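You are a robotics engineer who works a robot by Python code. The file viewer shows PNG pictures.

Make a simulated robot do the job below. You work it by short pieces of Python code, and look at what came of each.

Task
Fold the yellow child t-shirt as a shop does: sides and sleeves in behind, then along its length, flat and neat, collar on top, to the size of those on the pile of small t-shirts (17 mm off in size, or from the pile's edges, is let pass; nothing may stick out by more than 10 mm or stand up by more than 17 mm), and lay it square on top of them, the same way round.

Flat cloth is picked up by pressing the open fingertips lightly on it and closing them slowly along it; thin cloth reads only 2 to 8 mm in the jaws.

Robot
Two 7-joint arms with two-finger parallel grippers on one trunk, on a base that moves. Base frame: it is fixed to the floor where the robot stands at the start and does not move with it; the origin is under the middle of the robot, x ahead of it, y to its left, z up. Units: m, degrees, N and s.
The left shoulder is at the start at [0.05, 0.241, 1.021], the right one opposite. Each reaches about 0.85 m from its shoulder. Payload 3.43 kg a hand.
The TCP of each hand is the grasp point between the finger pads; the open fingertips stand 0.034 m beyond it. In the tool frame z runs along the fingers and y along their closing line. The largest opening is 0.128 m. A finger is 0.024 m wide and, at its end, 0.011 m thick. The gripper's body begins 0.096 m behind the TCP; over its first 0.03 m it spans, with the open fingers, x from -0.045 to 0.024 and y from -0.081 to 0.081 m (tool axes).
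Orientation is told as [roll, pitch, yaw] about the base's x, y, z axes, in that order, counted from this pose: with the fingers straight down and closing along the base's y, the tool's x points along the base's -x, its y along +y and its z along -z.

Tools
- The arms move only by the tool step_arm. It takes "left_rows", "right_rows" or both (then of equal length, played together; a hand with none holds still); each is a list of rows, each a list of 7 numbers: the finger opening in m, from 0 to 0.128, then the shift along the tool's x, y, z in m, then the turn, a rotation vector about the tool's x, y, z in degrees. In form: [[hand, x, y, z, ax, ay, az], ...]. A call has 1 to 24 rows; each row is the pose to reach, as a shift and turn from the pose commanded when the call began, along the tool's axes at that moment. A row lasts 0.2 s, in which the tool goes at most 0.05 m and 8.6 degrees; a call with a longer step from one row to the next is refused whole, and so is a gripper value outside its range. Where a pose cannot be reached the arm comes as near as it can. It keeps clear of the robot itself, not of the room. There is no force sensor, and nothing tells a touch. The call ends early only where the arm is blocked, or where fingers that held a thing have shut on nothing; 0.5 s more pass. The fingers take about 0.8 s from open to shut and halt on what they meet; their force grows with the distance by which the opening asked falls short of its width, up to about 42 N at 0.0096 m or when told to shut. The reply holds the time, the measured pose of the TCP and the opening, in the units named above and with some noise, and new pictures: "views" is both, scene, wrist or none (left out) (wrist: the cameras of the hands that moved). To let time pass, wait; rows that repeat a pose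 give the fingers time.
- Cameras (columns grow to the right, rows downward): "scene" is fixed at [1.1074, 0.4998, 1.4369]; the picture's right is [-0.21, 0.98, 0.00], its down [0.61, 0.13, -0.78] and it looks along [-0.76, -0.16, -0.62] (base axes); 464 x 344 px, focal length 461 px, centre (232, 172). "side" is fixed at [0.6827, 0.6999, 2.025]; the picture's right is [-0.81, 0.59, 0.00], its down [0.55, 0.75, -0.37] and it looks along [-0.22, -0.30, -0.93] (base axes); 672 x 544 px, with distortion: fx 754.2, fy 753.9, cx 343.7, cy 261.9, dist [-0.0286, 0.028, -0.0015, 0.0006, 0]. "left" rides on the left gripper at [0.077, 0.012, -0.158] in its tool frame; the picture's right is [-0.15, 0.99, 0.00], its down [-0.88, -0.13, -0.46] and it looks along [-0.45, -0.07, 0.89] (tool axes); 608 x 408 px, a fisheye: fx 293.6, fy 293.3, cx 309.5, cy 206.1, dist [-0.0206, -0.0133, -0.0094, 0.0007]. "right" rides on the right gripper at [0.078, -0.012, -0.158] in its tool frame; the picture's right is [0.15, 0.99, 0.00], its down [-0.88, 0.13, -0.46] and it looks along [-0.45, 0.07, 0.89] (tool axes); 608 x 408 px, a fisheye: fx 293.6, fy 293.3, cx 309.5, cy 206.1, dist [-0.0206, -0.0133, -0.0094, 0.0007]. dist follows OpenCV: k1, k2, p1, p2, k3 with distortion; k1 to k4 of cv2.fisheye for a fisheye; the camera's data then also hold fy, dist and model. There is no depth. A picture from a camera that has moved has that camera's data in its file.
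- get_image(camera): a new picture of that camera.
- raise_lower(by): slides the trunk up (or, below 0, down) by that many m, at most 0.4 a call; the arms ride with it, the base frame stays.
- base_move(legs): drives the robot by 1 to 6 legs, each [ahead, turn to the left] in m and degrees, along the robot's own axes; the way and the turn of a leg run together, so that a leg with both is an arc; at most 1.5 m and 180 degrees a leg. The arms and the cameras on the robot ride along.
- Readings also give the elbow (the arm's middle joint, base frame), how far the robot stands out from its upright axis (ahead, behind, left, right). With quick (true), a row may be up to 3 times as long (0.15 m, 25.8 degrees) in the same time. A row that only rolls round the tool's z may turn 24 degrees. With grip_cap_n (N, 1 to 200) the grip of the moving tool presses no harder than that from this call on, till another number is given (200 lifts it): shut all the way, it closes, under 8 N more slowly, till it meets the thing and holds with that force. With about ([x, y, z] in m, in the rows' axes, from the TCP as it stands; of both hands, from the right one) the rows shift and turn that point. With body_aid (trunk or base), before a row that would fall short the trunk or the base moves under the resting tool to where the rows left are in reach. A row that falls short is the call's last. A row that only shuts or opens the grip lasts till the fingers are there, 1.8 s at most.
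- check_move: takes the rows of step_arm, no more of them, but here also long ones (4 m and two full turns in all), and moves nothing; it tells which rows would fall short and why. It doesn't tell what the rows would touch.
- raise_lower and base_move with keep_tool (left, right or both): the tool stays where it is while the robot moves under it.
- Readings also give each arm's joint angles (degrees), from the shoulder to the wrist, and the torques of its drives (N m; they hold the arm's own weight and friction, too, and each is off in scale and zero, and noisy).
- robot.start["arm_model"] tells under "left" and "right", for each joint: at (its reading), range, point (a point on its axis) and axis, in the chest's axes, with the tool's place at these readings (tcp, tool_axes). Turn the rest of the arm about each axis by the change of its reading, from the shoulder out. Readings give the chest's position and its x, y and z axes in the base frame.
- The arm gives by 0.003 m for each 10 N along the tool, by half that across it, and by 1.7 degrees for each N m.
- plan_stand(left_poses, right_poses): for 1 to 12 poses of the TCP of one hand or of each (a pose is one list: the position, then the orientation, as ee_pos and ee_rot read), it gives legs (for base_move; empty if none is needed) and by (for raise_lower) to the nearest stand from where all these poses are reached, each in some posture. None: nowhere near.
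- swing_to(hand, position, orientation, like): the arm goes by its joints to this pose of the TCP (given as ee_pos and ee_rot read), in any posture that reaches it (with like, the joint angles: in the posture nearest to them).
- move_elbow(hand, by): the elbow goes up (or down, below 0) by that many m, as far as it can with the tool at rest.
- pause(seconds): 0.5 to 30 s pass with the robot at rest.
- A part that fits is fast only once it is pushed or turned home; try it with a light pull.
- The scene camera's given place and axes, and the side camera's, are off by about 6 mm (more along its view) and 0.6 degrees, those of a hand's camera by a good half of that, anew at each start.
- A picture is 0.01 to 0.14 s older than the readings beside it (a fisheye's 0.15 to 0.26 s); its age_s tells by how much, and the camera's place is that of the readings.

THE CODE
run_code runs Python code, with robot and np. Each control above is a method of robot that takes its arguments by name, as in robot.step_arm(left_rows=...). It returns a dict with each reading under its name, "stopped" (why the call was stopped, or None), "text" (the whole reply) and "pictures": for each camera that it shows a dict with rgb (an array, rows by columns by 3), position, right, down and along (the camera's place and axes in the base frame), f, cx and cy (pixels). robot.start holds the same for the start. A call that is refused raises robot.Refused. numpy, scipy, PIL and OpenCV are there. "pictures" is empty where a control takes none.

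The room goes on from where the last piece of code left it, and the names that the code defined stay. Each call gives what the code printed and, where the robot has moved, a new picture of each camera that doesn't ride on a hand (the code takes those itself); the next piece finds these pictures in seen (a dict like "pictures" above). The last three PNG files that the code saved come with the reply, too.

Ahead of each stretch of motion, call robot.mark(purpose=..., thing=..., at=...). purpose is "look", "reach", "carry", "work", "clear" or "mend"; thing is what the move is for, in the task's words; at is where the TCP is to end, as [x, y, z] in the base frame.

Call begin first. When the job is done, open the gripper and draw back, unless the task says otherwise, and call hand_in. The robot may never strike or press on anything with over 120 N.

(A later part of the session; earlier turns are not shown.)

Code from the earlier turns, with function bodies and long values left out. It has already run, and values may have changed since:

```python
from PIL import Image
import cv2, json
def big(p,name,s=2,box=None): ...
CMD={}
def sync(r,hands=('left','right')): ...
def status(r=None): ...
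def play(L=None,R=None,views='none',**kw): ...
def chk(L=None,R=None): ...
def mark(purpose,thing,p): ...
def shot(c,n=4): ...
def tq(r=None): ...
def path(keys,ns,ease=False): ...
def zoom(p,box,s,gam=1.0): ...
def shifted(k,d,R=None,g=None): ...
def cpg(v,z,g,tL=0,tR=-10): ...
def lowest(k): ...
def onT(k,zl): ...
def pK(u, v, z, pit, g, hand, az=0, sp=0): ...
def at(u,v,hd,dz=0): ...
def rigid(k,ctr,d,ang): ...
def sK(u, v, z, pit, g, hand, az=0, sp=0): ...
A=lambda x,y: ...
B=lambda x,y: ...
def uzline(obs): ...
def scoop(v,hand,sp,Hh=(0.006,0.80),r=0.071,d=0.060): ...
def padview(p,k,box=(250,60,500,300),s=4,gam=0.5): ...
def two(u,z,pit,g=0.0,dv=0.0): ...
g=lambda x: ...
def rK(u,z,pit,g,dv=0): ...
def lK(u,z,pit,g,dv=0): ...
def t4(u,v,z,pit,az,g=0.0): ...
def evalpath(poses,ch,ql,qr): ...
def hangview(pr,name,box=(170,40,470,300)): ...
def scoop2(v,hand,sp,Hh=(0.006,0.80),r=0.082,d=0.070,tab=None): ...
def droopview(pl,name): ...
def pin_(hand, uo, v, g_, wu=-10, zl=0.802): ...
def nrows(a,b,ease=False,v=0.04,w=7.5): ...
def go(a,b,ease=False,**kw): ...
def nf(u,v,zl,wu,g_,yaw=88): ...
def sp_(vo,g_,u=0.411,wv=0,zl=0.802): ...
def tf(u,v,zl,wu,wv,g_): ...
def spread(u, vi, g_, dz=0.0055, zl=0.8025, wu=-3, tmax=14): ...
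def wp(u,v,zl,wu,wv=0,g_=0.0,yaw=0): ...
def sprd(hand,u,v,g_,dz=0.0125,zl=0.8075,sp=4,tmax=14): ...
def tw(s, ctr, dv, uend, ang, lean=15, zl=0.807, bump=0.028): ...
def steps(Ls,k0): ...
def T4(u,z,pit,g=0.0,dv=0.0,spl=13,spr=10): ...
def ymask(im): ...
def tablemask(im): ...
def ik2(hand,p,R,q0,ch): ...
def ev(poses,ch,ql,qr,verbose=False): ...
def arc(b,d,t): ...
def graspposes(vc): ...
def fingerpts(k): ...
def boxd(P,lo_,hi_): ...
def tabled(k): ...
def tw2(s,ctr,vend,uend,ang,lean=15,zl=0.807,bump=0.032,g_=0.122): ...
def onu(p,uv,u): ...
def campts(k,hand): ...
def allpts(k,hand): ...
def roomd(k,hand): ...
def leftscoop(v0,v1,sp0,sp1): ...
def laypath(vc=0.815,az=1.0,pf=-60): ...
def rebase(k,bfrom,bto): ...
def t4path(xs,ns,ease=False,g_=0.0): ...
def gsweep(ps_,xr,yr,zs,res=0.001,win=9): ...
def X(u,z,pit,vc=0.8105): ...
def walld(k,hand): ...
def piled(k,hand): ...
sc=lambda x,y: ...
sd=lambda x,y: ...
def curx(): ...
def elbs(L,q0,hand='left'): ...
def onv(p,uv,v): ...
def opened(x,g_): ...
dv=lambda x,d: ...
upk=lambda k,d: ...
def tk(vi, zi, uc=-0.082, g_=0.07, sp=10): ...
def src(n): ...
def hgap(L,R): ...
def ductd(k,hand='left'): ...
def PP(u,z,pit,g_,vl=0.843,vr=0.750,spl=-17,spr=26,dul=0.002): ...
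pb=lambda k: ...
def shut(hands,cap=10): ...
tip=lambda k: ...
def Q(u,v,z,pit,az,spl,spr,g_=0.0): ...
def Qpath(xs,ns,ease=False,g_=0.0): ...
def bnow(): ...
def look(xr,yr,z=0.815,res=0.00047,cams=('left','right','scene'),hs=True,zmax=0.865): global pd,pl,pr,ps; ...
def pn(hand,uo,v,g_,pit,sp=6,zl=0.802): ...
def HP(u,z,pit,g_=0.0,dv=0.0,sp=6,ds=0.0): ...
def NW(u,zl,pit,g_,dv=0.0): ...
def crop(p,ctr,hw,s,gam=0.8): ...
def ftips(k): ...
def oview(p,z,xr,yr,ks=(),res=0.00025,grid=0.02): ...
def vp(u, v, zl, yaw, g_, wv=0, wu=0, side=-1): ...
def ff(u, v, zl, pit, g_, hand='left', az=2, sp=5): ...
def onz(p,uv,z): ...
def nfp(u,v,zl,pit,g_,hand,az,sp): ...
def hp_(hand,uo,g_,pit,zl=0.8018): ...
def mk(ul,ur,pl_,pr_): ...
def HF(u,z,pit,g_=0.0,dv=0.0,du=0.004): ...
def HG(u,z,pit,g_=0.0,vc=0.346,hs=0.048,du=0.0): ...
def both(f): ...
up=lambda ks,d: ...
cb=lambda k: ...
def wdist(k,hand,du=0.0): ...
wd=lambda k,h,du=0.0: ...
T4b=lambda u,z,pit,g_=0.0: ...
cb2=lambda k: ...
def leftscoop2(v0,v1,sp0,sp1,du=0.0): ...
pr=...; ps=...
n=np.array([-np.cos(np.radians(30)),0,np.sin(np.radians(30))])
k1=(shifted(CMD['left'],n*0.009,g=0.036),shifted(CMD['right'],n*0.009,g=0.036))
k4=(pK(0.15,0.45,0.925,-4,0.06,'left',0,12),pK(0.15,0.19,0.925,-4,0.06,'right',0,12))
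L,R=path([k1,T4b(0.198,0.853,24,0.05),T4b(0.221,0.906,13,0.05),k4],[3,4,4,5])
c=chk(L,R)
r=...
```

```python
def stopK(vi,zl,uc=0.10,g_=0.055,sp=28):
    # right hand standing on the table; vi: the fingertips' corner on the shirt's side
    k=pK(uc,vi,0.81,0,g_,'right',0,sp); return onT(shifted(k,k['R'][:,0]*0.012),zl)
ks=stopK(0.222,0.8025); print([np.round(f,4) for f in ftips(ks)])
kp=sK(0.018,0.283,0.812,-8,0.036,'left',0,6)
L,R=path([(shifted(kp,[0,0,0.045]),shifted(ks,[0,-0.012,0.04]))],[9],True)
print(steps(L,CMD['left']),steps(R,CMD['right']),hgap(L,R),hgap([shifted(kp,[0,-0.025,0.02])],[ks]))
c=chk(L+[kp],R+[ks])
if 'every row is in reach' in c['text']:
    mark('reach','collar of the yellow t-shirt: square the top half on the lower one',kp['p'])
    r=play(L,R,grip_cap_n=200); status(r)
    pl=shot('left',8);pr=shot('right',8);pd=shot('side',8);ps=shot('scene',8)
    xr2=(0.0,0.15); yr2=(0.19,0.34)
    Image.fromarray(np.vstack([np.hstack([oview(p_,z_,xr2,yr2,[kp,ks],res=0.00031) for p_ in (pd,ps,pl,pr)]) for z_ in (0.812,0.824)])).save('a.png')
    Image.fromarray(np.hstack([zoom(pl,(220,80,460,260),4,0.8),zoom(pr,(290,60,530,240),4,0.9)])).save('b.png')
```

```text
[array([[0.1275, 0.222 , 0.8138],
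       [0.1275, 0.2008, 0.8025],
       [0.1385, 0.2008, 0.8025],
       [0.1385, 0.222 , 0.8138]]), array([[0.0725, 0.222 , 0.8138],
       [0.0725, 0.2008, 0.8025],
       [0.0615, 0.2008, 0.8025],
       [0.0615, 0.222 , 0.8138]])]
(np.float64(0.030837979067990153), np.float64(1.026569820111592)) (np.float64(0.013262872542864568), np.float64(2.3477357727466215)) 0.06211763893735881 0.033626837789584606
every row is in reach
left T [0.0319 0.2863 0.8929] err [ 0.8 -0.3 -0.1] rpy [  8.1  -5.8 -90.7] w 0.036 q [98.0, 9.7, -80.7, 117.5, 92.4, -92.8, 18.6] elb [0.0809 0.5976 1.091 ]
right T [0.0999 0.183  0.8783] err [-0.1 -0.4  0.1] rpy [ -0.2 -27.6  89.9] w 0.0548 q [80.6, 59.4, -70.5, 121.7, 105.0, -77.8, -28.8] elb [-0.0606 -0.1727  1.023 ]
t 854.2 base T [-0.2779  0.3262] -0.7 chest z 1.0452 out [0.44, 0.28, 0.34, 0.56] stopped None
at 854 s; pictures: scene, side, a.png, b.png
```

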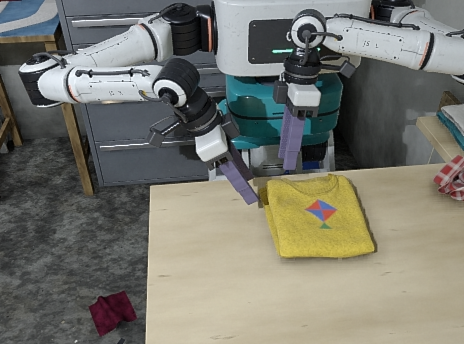

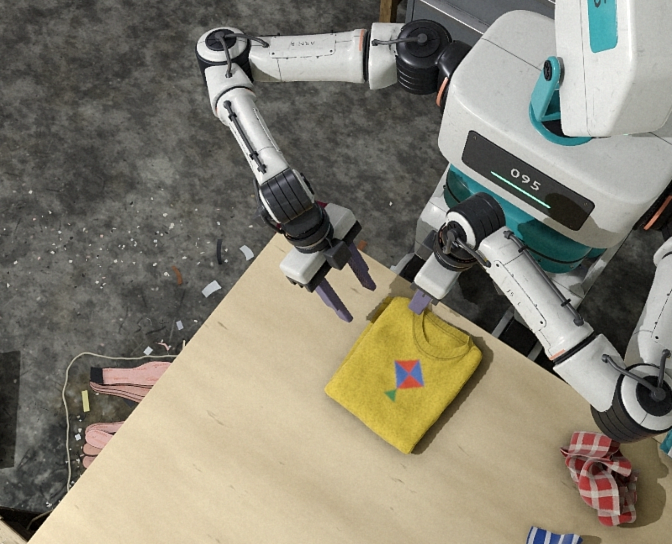

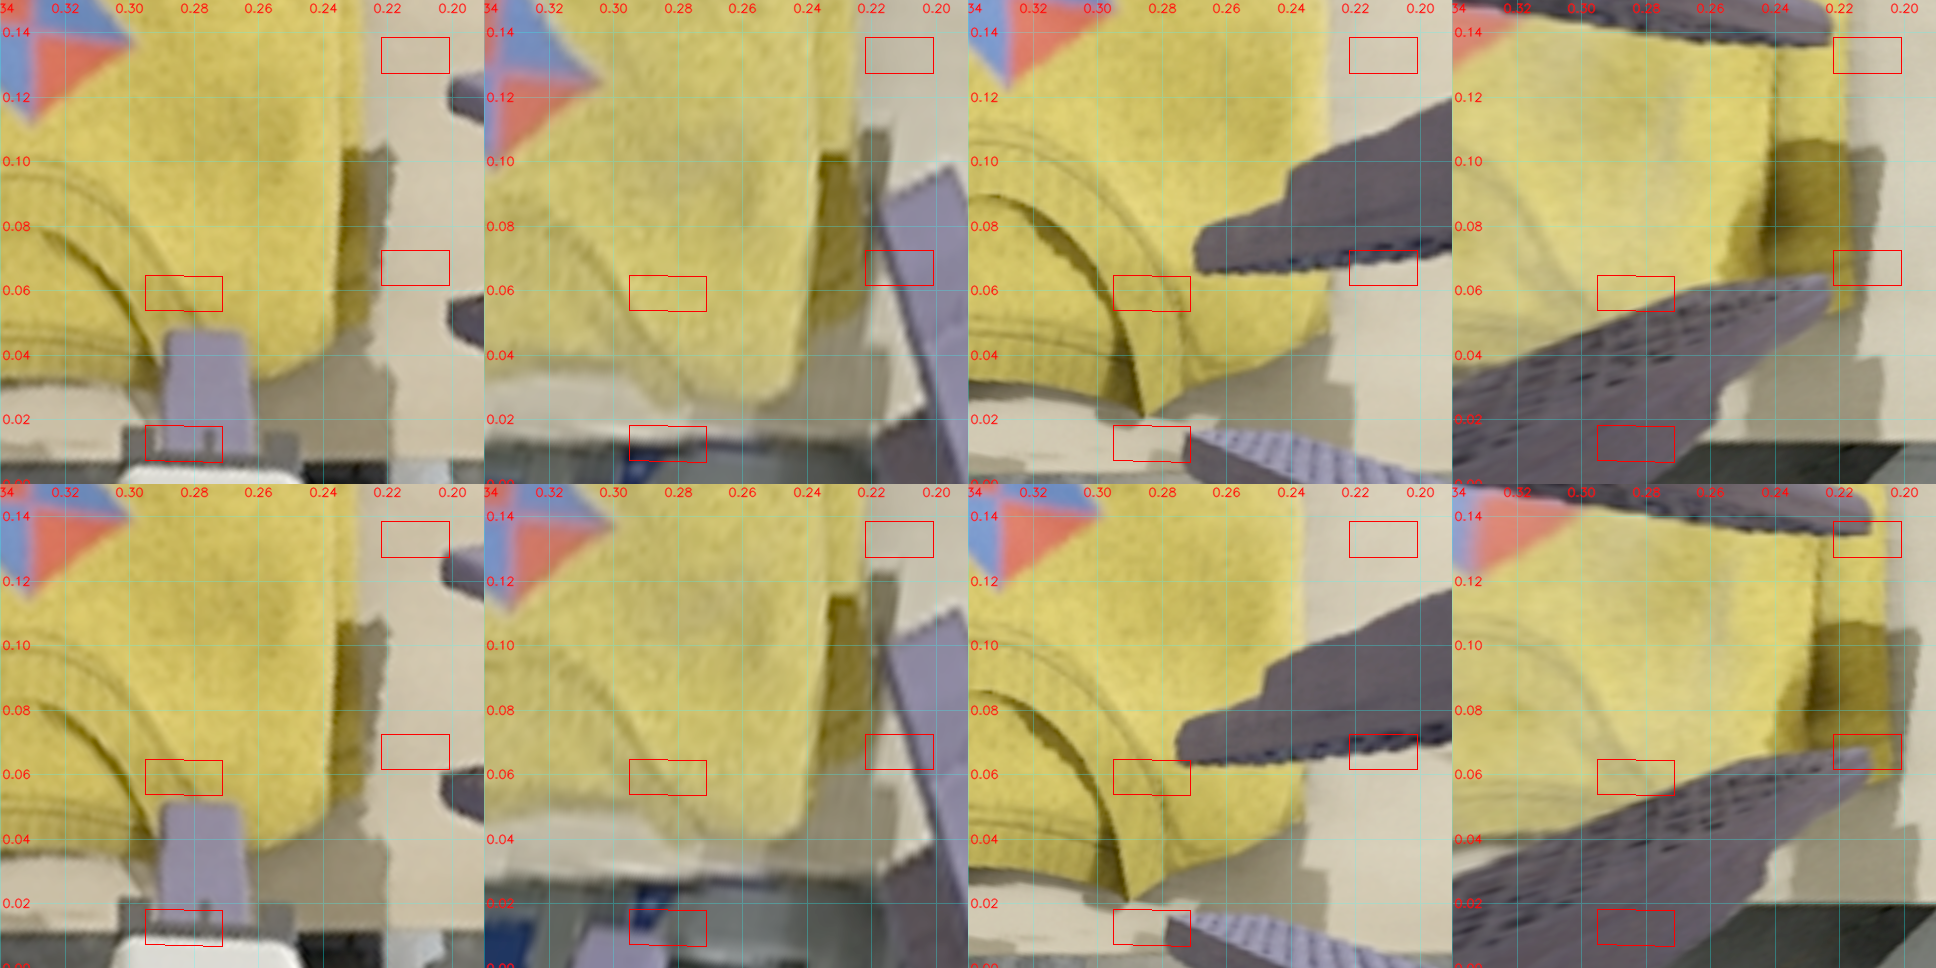

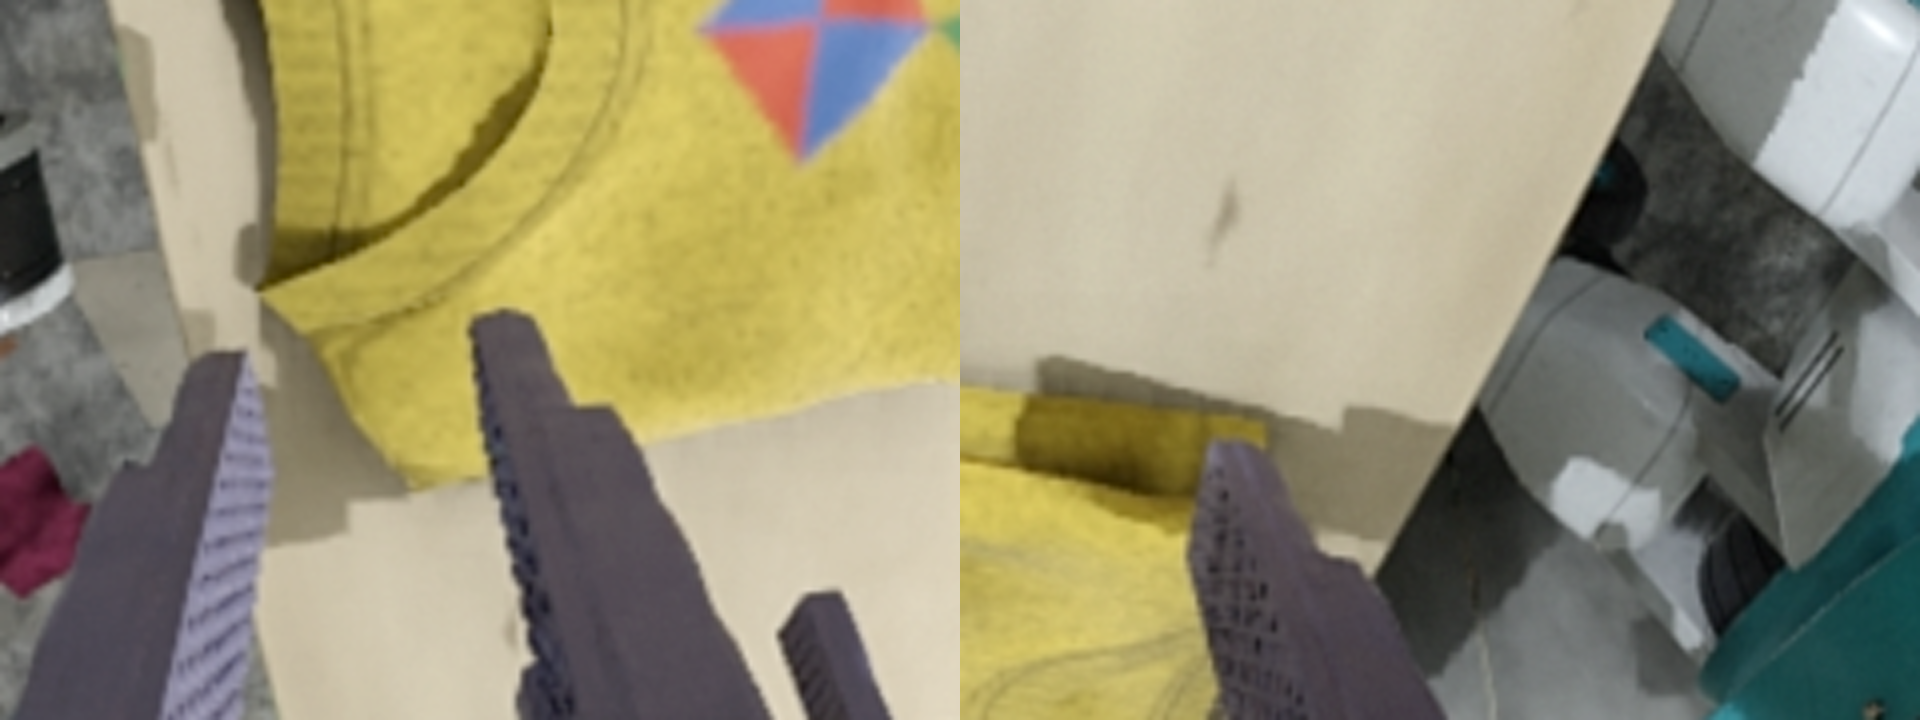

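```python
import inspect
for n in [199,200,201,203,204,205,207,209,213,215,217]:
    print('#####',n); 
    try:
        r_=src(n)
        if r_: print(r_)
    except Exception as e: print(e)
look((-0.02,0.30),(0.18,0.46),z=0.822)
```

```text
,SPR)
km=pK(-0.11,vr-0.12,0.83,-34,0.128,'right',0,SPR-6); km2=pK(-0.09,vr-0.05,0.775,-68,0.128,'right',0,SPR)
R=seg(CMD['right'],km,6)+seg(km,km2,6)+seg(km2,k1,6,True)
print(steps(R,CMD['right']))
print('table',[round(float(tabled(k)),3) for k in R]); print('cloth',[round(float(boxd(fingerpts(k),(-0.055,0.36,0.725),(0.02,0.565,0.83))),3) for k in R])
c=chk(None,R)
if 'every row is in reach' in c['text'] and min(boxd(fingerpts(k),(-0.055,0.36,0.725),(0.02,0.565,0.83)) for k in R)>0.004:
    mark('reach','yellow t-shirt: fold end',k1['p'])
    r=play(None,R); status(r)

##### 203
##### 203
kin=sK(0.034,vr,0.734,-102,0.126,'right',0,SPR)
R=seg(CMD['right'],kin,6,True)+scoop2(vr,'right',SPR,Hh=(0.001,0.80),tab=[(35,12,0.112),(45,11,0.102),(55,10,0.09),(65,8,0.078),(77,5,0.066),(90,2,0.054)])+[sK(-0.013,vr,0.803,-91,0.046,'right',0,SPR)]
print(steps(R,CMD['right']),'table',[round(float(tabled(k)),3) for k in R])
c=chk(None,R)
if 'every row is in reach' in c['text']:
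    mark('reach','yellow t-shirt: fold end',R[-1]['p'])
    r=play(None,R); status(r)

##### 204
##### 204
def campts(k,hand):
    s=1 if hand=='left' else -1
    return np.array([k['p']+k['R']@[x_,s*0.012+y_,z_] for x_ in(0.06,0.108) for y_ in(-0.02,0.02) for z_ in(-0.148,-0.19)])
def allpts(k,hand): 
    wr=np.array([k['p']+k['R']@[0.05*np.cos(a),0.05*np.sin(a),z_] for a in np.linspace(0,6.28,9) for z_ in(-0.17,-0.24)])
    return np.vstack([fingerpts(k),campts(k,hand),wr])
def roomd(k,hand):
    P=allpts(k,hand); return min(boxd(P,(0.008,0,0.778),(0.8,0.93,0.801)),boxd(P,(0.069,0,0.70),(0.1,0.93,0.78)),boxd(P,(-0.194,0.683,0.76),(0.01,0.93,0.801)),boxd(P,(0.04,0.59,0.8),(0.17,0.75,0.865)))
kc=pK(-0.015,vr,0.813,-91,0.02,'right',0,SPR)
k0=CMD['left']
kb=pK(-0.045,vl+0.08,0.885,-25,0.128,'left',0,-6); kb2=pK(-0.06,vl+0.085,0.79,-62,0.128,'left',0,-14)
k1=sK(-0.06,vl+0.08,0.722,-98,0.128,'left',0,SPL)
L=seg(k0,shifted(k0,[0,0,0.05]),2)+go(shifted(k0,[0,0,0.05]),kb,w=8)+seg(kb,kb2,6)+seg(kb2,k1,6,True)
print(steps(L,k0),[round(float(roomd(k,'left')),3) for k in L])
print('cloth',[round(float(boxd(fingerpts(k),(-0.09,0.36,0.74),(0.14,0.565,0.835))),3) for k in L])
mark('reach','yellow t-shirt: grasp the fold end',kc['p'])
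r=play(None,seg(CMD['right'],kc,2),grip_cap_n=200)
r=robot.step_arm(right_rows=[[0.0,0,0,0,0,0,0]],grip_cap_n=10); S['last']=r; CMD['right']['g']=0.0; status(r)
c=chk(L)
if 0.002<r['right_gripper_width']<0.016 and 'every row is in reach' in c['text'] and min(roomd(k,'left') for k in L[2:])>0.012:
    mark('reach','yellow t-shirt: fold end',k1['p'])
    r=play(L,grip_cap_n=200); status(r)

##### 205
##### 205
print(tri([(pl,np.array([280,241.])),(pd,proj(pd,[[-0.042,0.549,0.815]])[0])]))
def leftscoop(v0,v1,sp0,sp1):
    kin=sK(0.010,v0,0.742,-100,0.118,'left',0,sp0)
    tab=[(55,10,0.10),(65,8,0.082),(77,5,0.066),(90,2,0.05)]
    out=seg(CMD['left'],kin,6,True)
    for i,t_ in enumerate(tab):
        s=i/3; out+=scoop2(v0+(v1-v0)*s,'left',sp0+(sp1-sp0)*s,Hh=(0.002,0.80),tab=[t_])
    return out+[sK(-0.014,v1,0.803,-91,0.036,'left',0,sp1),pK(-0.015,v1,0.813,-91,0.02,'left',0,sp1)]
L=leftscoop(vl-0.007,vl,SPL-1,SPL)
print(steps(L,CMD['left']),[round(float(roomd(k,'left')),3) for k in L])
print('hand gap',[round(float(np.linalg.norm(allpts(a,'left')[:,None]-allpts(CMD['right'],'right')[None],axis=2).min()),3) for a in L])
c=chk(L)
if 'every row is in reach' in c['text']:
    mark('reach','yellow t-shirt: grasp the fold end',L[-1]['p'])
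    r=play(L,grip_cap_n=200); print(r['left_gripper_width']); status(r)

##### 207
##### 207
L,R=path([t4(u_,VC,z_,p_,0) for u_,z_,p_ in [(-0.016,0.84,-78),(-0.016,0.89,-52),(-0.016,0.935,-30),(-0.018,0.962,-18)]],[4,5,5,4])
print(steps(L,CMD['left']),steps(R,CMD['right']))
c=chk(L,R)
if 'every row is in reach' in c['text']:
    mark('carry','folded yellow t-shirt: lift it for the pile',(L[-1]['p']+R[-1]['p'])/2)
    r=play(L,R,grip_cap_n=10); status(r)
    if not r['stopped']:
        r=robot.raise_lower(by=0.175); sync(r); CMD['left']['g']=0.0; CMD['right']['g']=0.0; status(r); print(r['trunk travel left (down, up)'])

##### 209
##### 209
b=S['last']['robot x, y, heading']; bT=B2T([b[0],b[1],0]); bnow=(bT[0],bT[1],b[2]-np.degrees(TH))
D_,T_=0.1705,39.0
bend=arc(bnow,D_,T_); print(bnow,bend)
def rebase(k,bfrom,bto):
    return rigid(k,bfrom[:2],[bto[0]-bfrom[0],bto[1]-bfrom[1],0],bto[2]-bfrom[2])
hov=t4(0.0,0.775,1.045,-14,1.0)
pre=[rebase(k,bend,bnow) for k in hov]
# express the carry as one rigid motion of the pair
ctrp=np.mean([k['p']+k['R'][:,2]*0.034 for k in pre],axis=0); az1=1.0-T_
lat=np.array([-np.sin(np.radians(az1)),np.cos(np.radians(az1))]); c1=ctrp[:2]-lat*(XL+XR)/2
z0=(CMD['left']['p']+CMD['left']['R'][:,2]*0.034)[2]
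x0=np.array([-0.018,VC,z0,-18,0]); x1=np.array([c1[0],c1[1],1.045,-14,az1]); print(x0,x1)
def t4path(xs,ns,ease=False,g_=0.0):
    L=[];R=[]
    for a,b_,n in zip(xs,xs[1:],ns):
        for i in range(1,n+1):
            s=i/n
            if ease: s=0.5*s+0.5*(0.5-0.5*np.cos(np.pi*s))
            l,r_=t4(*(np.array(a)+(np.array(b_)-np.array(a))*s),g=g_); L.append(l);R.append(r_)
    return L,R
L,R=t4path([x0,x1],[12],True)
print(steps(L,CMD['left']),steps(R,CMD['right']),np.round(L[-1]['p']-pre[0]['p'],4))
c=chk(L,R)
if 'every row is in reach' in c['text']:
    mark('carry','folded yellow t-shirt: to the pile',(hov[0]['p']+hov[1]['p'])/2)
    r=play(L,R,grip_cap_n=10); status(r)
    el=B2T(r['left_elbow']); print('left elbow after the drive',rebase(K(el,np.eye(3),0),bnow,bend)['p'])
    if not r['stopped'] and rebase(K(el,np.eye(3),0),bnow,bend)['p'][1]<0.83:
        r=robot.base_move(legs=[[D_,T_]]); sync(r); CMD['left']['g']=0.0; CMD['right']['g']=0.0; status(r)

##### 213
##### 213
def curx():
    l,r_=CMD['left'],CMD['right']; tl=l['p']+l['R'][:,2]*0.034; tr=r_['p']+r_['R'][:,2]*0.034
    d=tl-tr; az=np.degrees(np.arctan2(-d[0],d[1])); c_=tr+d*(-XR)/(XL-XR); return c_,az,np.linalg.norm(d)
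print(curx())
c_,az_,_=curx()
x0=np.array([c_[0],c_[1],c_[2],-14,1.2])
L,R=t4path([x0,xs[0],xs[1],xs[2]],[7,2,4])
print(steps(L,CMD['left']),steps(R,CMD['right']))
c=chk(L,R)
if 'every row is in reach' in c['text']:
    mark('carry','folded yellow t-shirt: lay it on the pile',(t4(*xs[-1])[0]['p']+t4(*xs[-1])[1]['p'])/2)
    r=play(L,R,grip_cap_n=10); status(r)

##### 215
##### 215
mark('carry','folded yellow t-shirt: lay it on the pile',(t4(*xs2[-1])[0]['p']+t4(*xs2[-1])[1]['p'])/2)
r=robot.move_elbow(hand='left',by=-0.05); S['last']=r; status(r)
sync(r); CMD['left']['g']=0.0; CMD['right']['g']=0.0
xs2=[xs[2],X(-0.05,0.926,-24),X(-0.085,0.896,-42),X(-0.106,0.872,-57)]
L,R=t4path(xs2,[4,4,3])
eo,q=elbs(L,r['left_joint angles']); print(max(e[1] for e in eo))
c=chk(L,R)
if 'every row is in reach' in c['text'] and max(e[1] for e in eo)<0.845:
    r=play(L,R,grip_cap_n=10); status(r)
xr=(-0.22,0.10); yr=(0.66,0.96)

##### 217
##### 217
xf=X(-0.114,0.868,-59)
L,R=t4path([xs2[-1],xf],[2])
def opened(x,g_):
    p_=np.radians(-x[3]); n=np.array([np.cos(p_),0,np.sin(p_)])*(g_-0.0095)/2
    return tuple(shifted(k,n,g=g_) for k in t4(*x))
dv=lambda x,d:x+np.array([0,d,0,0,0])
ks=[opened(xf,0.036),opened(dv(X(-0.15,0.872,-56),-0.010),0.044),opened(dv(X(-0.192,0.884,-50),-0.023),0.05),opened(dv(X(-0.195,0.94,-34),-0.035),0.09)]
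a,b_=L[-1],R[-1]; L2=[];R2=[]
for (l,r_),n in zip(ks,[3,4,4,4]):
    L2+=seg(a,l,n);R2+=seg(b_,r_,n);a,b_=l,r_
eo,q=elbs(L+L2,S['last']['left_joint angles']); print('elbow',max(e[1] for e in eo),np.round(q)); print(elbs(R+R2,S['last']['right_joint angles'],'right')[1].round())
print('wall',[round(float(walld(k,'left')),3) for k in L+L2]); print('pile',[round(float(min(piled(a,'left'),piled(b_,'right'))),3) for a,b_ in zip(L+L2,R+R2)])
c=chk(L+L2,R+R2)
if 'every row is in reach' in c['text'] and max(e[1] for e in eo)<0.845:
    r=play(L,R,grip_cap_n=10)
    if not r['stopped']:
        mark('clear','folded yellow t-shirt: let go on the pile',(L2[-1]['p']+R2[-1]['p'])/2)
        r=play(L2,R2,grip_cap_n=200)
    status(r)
at 854 s; pictures: a.png, b.png
```

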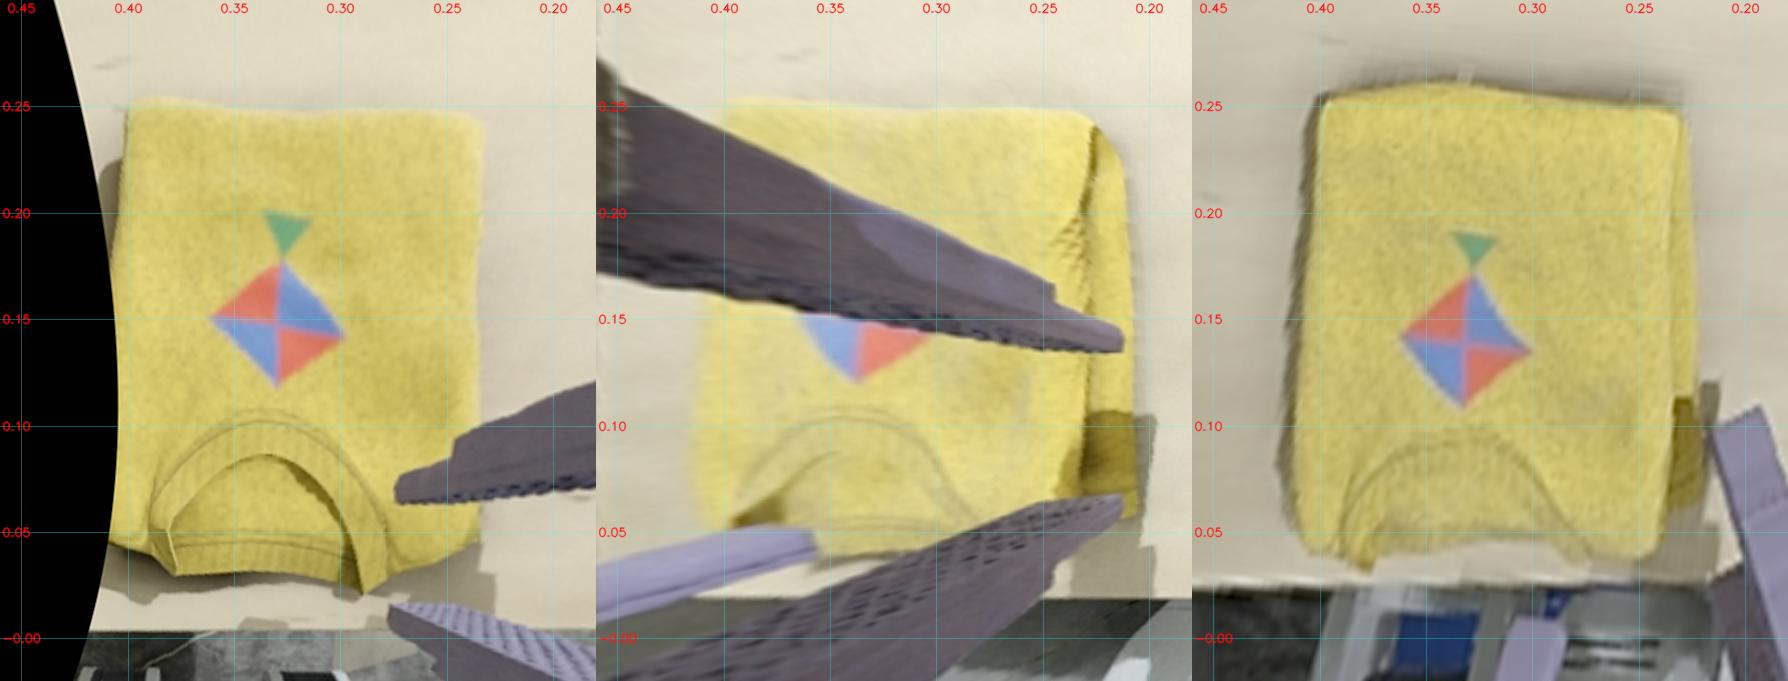

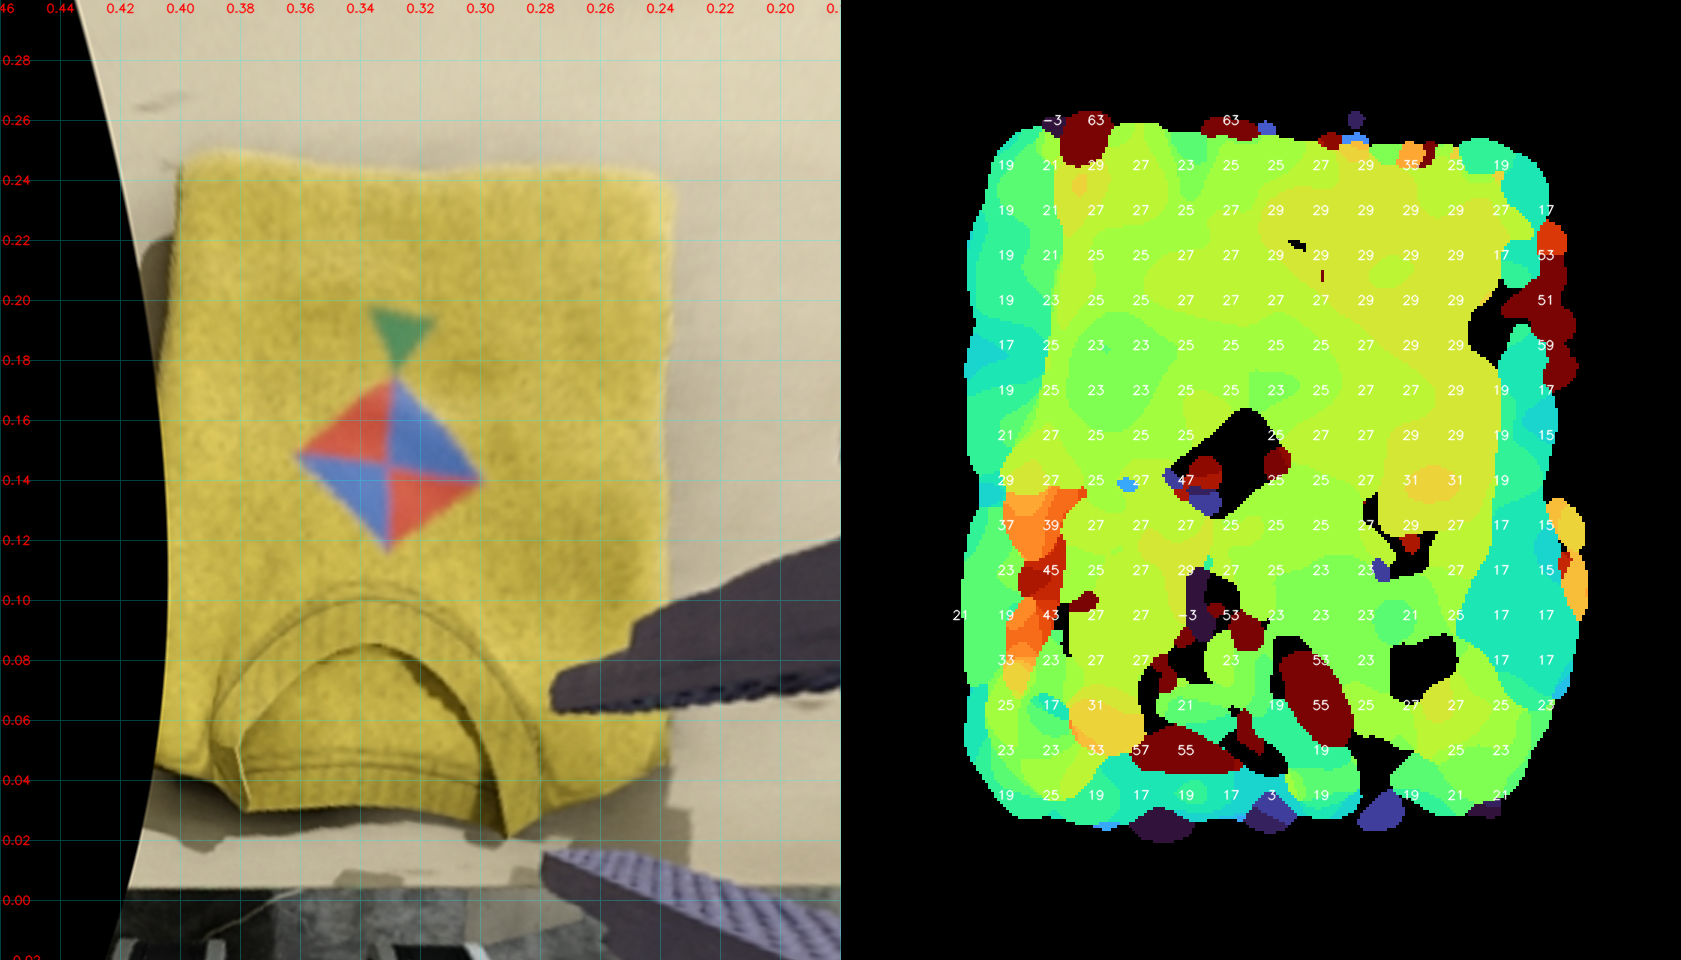

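```python
Image.fromarray(np.vstack([big(pl,2) if False else g(cv2.resize(pl['rgb'],None,fx=2,fy=2,interpolation=cv2.INTER_CUBIC)),g(cv2.resize(pr['rgb'],None,fx=2,fy=2,interpolation=cv2.INTER_CUBIC))])).save('a.png')
Image.fromarray(np.hstack([crop(ps,[0.12,0.32,0.81],(75,70),6),crop(pd,[0.12,0.32,0.81],(105,105),4)])).save('b.png')
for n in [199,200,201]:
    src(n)
for h in ('left','right'): print(h,np.round(tip(CMD[h]),4),CMD[h]['g'],[np.round(f,3) for f in ftips(CMD[h])])
```

```text
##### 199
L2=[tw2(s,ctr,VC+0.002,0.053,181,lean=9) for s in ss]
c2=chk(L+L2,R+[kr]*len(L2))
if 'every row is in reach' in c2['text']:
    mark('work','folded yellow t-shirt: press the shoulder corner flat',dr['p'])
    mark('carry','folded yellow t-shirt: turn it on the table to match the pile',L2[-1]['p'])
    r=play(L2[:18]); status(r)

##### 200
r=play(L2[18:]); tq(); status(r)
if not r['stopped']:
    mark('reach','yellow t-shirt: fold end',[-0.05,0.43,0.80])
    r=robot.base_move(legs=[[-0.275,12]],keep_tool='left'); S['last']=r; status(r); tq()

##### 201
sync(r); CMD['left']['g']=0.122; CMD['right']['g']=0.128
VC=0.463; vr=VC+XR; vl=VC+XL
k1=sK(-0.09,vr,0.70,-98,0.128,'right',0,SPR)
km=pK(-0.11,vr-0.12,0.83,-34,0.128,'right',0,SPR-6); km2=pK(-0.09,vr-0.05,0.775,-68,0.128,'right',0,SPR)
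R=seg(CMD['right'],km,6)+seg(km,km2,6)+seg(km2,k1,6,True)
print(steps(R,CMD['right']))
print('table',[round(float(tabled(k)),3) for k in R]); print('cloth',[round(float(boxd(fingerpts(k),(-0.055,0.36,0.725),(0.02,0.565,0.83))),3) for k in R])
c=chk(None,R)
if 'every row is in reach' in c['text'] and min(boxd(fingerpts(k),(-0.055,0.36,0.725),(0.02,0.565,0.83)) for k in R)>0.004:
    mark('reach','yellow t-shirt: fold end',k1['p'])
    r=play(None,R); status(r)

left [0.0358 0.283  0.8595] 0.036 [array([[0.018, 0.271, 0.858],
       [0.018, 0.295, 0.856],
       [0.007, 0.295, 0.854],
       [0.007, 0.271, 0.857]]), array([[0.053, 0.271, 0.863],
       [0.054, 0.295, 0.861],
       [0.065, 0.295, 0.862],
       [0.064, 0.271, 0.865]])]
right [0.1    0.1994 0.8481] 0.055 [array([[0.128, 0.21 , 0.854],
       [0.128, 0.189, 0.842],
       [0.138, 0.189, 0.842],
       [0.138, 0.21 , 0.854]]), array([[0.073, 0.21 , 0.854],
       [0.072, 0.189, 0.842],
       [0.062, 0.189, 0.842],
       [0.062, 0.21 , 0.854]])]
at 854 s; pictures: a.png, b.png
```

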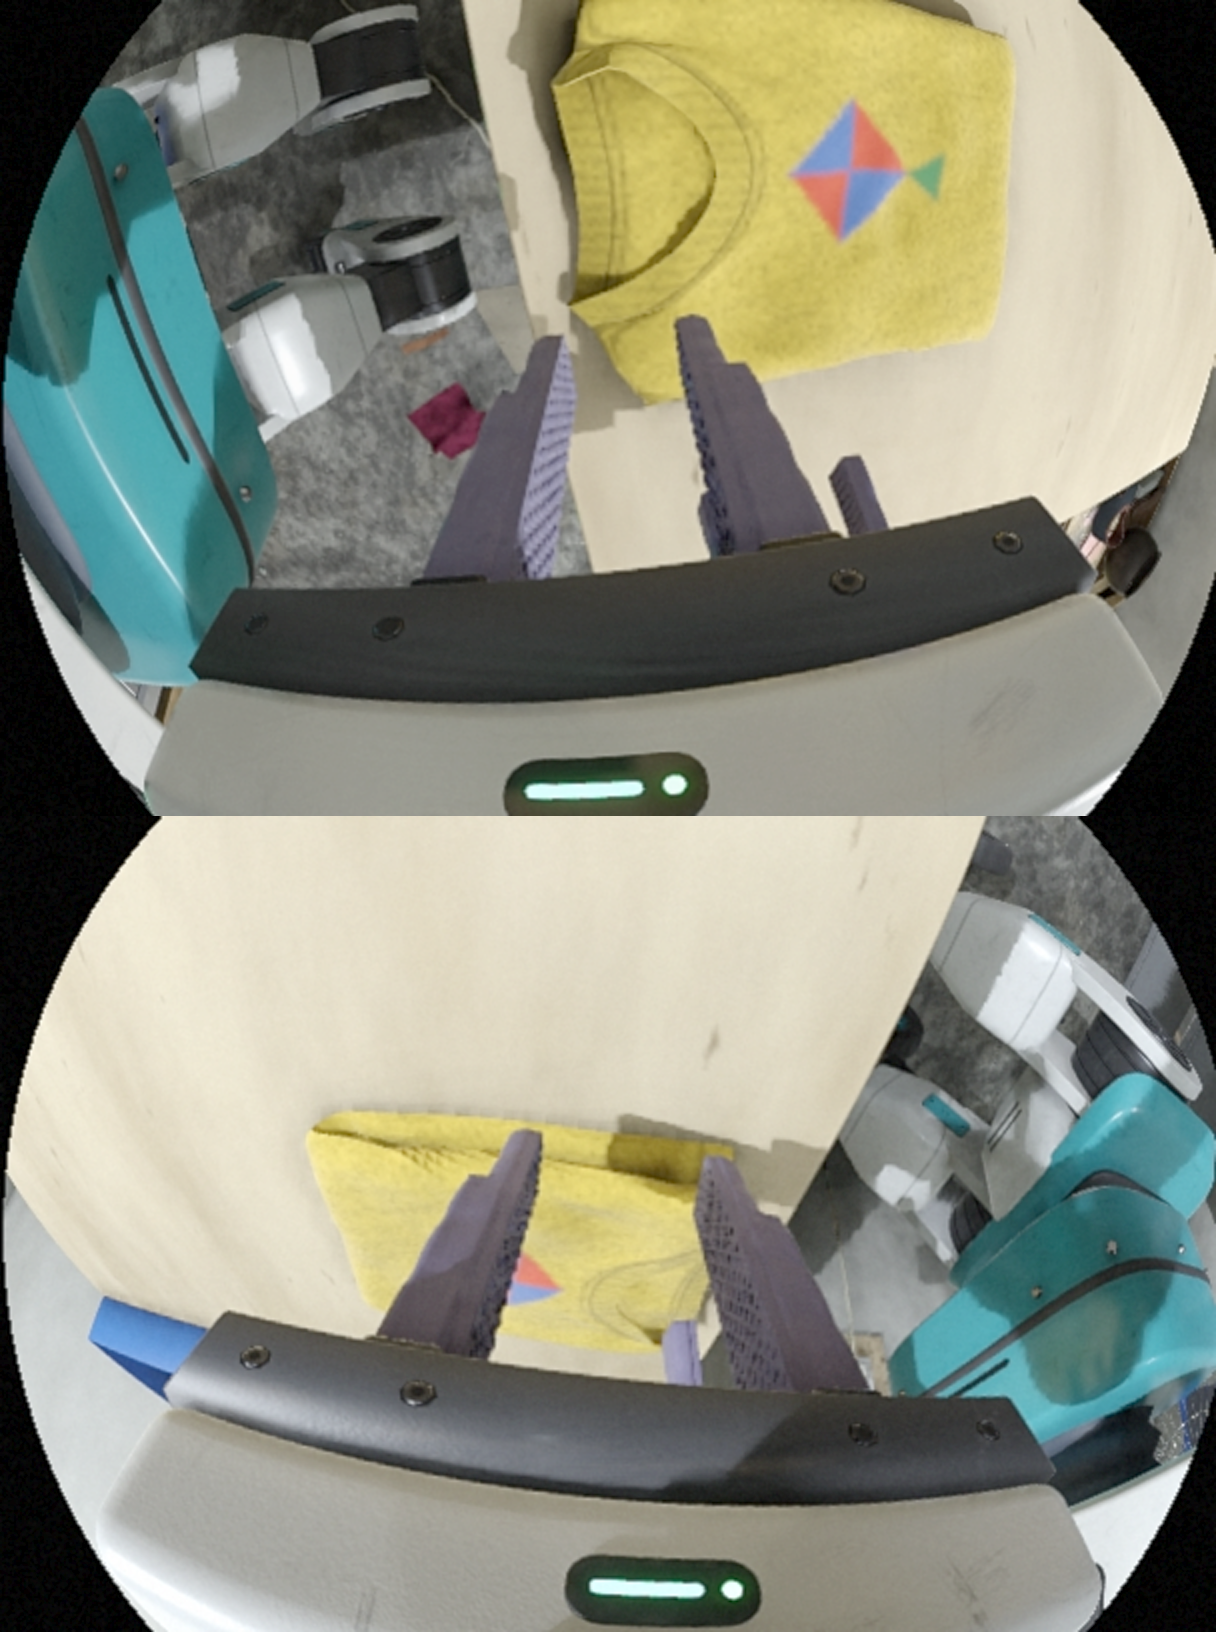

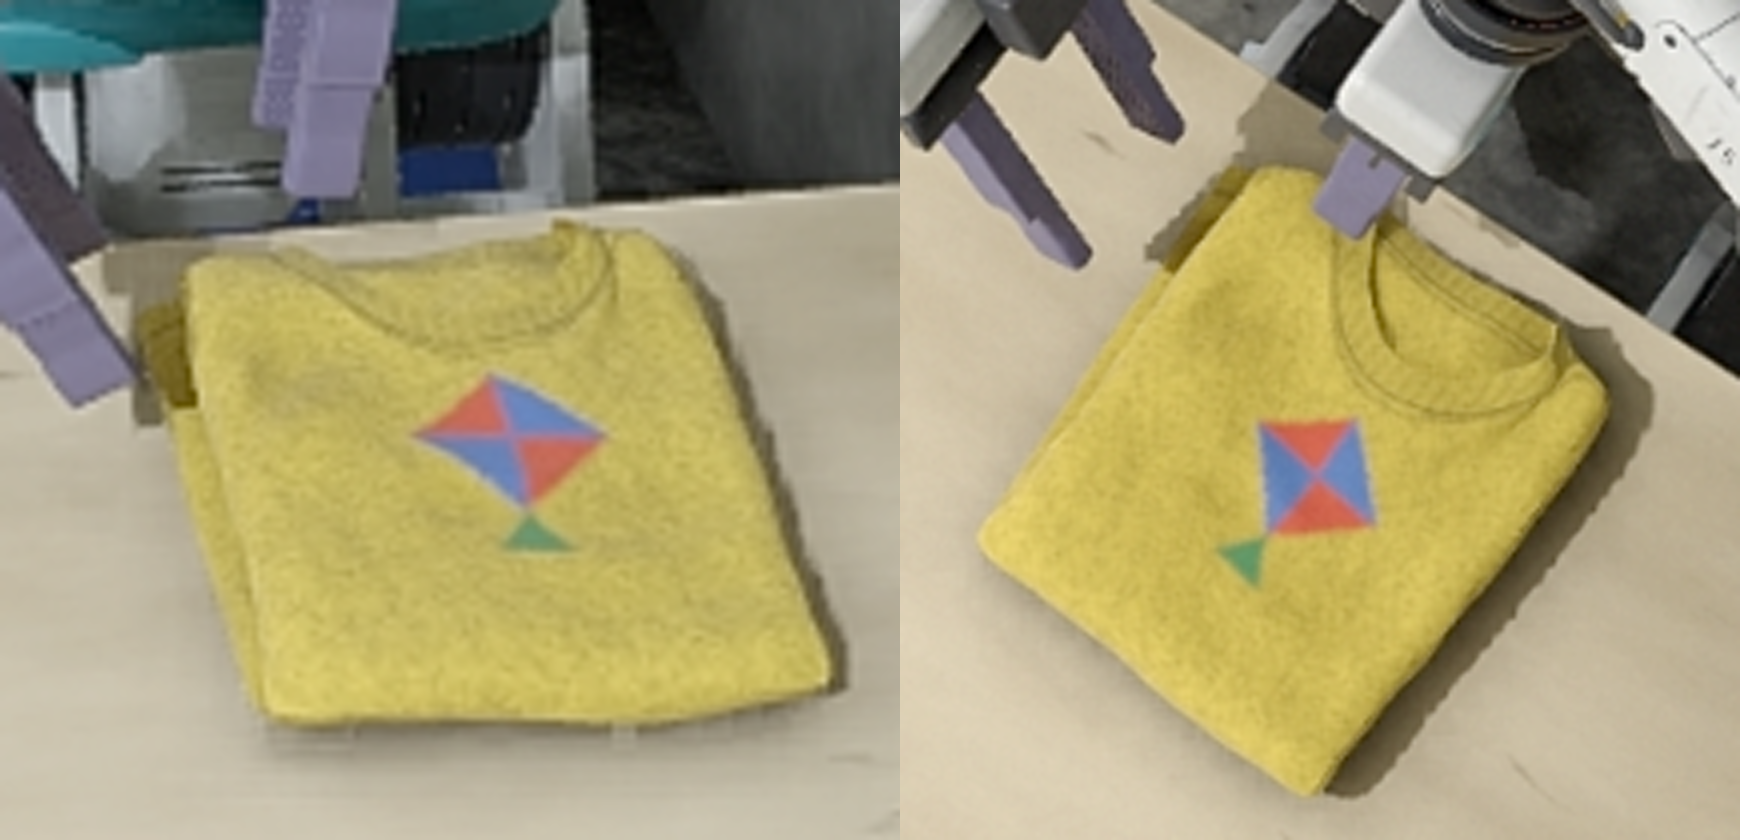

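```python
import linecache
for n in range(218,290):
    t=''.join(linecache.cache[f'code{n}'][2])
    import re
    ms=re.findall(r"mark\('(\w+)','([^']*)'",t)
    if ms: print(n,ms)
```

```text
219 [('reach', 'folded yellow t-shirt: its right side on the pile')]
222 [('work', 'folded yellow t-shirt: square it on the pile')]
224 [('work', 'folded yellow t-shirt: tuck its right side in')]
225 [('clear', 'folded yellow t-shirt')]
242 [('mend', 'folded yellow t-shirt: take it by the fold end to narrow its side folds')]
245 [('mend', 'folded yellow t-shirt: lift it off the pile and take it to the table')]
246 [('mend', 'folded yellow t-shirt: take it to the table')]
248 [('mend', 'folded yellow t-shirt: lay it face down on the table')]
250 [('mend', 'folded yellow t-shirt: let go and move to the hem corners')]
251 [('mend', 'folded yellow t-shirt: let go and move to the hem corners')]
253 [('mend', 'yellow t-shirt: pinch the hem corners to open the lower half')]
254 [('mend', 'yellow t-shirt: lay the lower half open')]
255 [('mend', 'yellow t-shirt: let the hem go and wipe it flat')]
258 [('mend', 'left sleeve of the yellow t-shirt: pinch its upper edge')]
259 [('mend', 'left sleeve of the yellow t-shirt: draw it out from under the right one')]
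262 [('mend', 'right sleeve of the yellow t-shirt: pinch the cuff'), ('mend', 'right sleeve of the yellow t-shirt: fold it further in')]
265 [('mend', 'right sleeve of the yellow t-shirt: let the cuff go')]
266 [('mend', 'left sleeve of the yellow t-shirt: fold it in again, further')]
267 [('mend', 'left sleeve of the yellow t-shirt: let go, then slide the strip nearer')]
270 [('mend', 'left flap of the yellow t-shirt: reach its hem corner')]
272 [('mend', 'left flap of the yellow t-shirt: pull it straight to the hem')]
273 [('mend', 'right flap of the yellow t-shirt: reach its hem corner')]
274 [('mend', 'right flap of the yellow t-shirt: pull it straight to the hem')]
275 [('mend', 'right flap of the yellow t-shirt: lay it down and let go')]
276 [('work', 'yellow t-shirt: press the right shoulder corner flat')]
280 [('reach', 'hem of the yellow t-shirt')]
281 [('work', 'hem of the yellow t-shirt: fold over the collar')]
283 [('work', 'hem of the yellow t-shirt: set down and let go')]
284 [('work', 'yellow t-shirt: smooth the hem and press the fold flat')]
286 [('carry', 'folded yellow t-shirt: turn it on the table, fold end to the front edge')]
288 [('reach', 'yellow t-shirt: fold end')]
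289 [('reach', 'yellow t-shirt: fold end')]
at 854 s; pictures: none, as the robot has not moved
```

```python
for spr,spl in [(28,6),(22,10),(18,14),(20,16),(16,18)]:
    ks=stopK(0.2235,0.8022,uc=0.098,g_=0.055,sp=spr)
    kp=onT(sK(0.015,0.283,0.812,-10,0.032,'left',0,spl),0.8028)
    kq=shifted(kp,[0,-0.022,0.022],g=0.0); kq2=shifted(kp,[0,-0.018,0.008],g=0.03)
    print(spr,spl,round(hgap([kp],[ks]),3),round(hgap([kq],[ks]),3),round(hgap([kq2],[ks]),3),np.round(ftips(ks)[0][:2],4).tolist(),np.round(ftips(kp)[0][:2],4).tolist(),np.round(ftips(kp)[1][:2],4).tolist())
```

```text
28 6 0.048 0.037 0.031 [[0.1255, 0.2235, 0.8135], [0.1255, 0.2023, 0.8022]] [[0.0148, 0.2711, 0.8072], [0.0152, 0.2949, 0.8047]] [[0.0463, 0.2711, 0.8127], [0.0467, 0.2949, 0.8103]]
22 10 0.048 0.038 0.033 [[0.1255, 0.2235, 0.8112], [0.1255, 0.2012, 0.8022]] [[0.0146, 0.2712, 0.8088], [0.0154, 0.2948, 0.8047]] [[0.0462, 0.2712, 0.8144], [0.0469, 0.2948, 0.8103]]
18 14 0.049 0.038 0.034 [[0.1255, 0.2235, 0.8096], [0.1255, 0.2007, 0.8022]] [[0.0145, 0.2714, 0.8104], [0.0155, 0.2946, 0.8047]] [[0.046, 0.2714, 0.816], [0.047, 0.2946, 0.8103]]
20 16 0.049 0.039 0.034 [[0.1255, 0.2235, 0.8104], [0.1255, 0.2009, 0.8022]] [[0.0144, 0.2715, 0.8112], [0.0156, 0.2945, 0.8047]] [[0.0459, 0.2715, 0.8168], [0.0471, 0.2945, 0.8103]]
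16 18 0.049 0.038 0.034 [[0.1255, 0.2235, 0.8088], [0.1255, 0.2004, 0.8022]] [[0.0144, 0.2716, 0.812], [0.0156, 0.2944, 0.8047]] [[0.0459, 0.2716, 0.8176], [0.0472, 0.2944, 0.8103]]
at 854 s; pictures: none, as the robot has not moved
```

```python
ks=stopK(0.2235,0.8022,uc=0.098,g_=0.055,sp=17)
kp=onT(sK(0.015,0.284,0.812,-10,0.032,'left',0,7),0.8022)
kq=shifted(kp,[0,-0.022,0.022],g=0.0); kq2=shifted(kp,[0,-0.018,0.008],g=0.03)
print(hgap([kp],[ks]),hgap([kq],[ks]),hgap([kq2],[ks]))
L,R=path([(shifted(kp,[0,0,0.015]),shifted(ks,[0,-0.005,0.010])),(kp,ks)],[3,3],False)
print(steps(L,CMD['left']),steps(R,CMD['right']))
c=chk(L+[kq],R+[ks]); tq()
if 'every row is in reach' in c['text']:
    mark('reach','collar of the yellow t-shirt: square the top half on the lower one',kp['p'])
    r=play(L,R,grip_cap_n=200); status(r); tq()
    pl=shot('left'); pr=shot('right'); ps=shot('scene')
    Image.fromarray(np.hstack([crop(pl,tip(kp),(110,110),3),crop(pr,[0.10,0.225,0.81],(110,110),3),crop(ps,[0.08,0.27,0.81],(55,55),6)])).save('a.png')
```

```text
0.03939125017654517 0.02677253505868677 0.022997486607685275
(np.float64(0.01232963808082846), np.float64(0.7453484239887423)) (np.float64(0.010984574533750919), np.float64(3.6666666666666745))
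every row is in reach
tq [11.99, 2.08, 5.94, -0.01, -0.12, 0.32, -0.01] [9.29, 1.13, 5.87, -0.84, 0.21, 0.59, 0.02]
left T [0.025  0.288  0.8415] err [ 0.2 -0.2 -0.1] rpy [  9.9  -6.7 -91.1] w 0.033 q [93.4, 10.2, -87.0, 122.3, 83.1, -88.8, 22.5] elb [0.0837 0.5998 1.064 ]
right T [0.0985 0.2021 0.838 ] err [ 0.5  0.  -0.2] rpy [  0.2 -17.1  89.9] w 0.0548 q [81.5, 49.6, -76.5, 121.4, 94.8, -82.7, -19.5] elb [-0.019  -0.1403  1.018 ]
t 855.7 base T [-0.2779  0.3262] -0.7 chest z 1.0451 out [0.44, 0.28, 0.34, 0.53] stopped None
tq [11.63, 1.29, 6.19, 0.38, -0.09, 0.2, 0.06] [10.44, 0.31, 5.94, -0.61, 0.14, 0.39, -0.04]
at 856 s; pictures: scene, side, a.png
```

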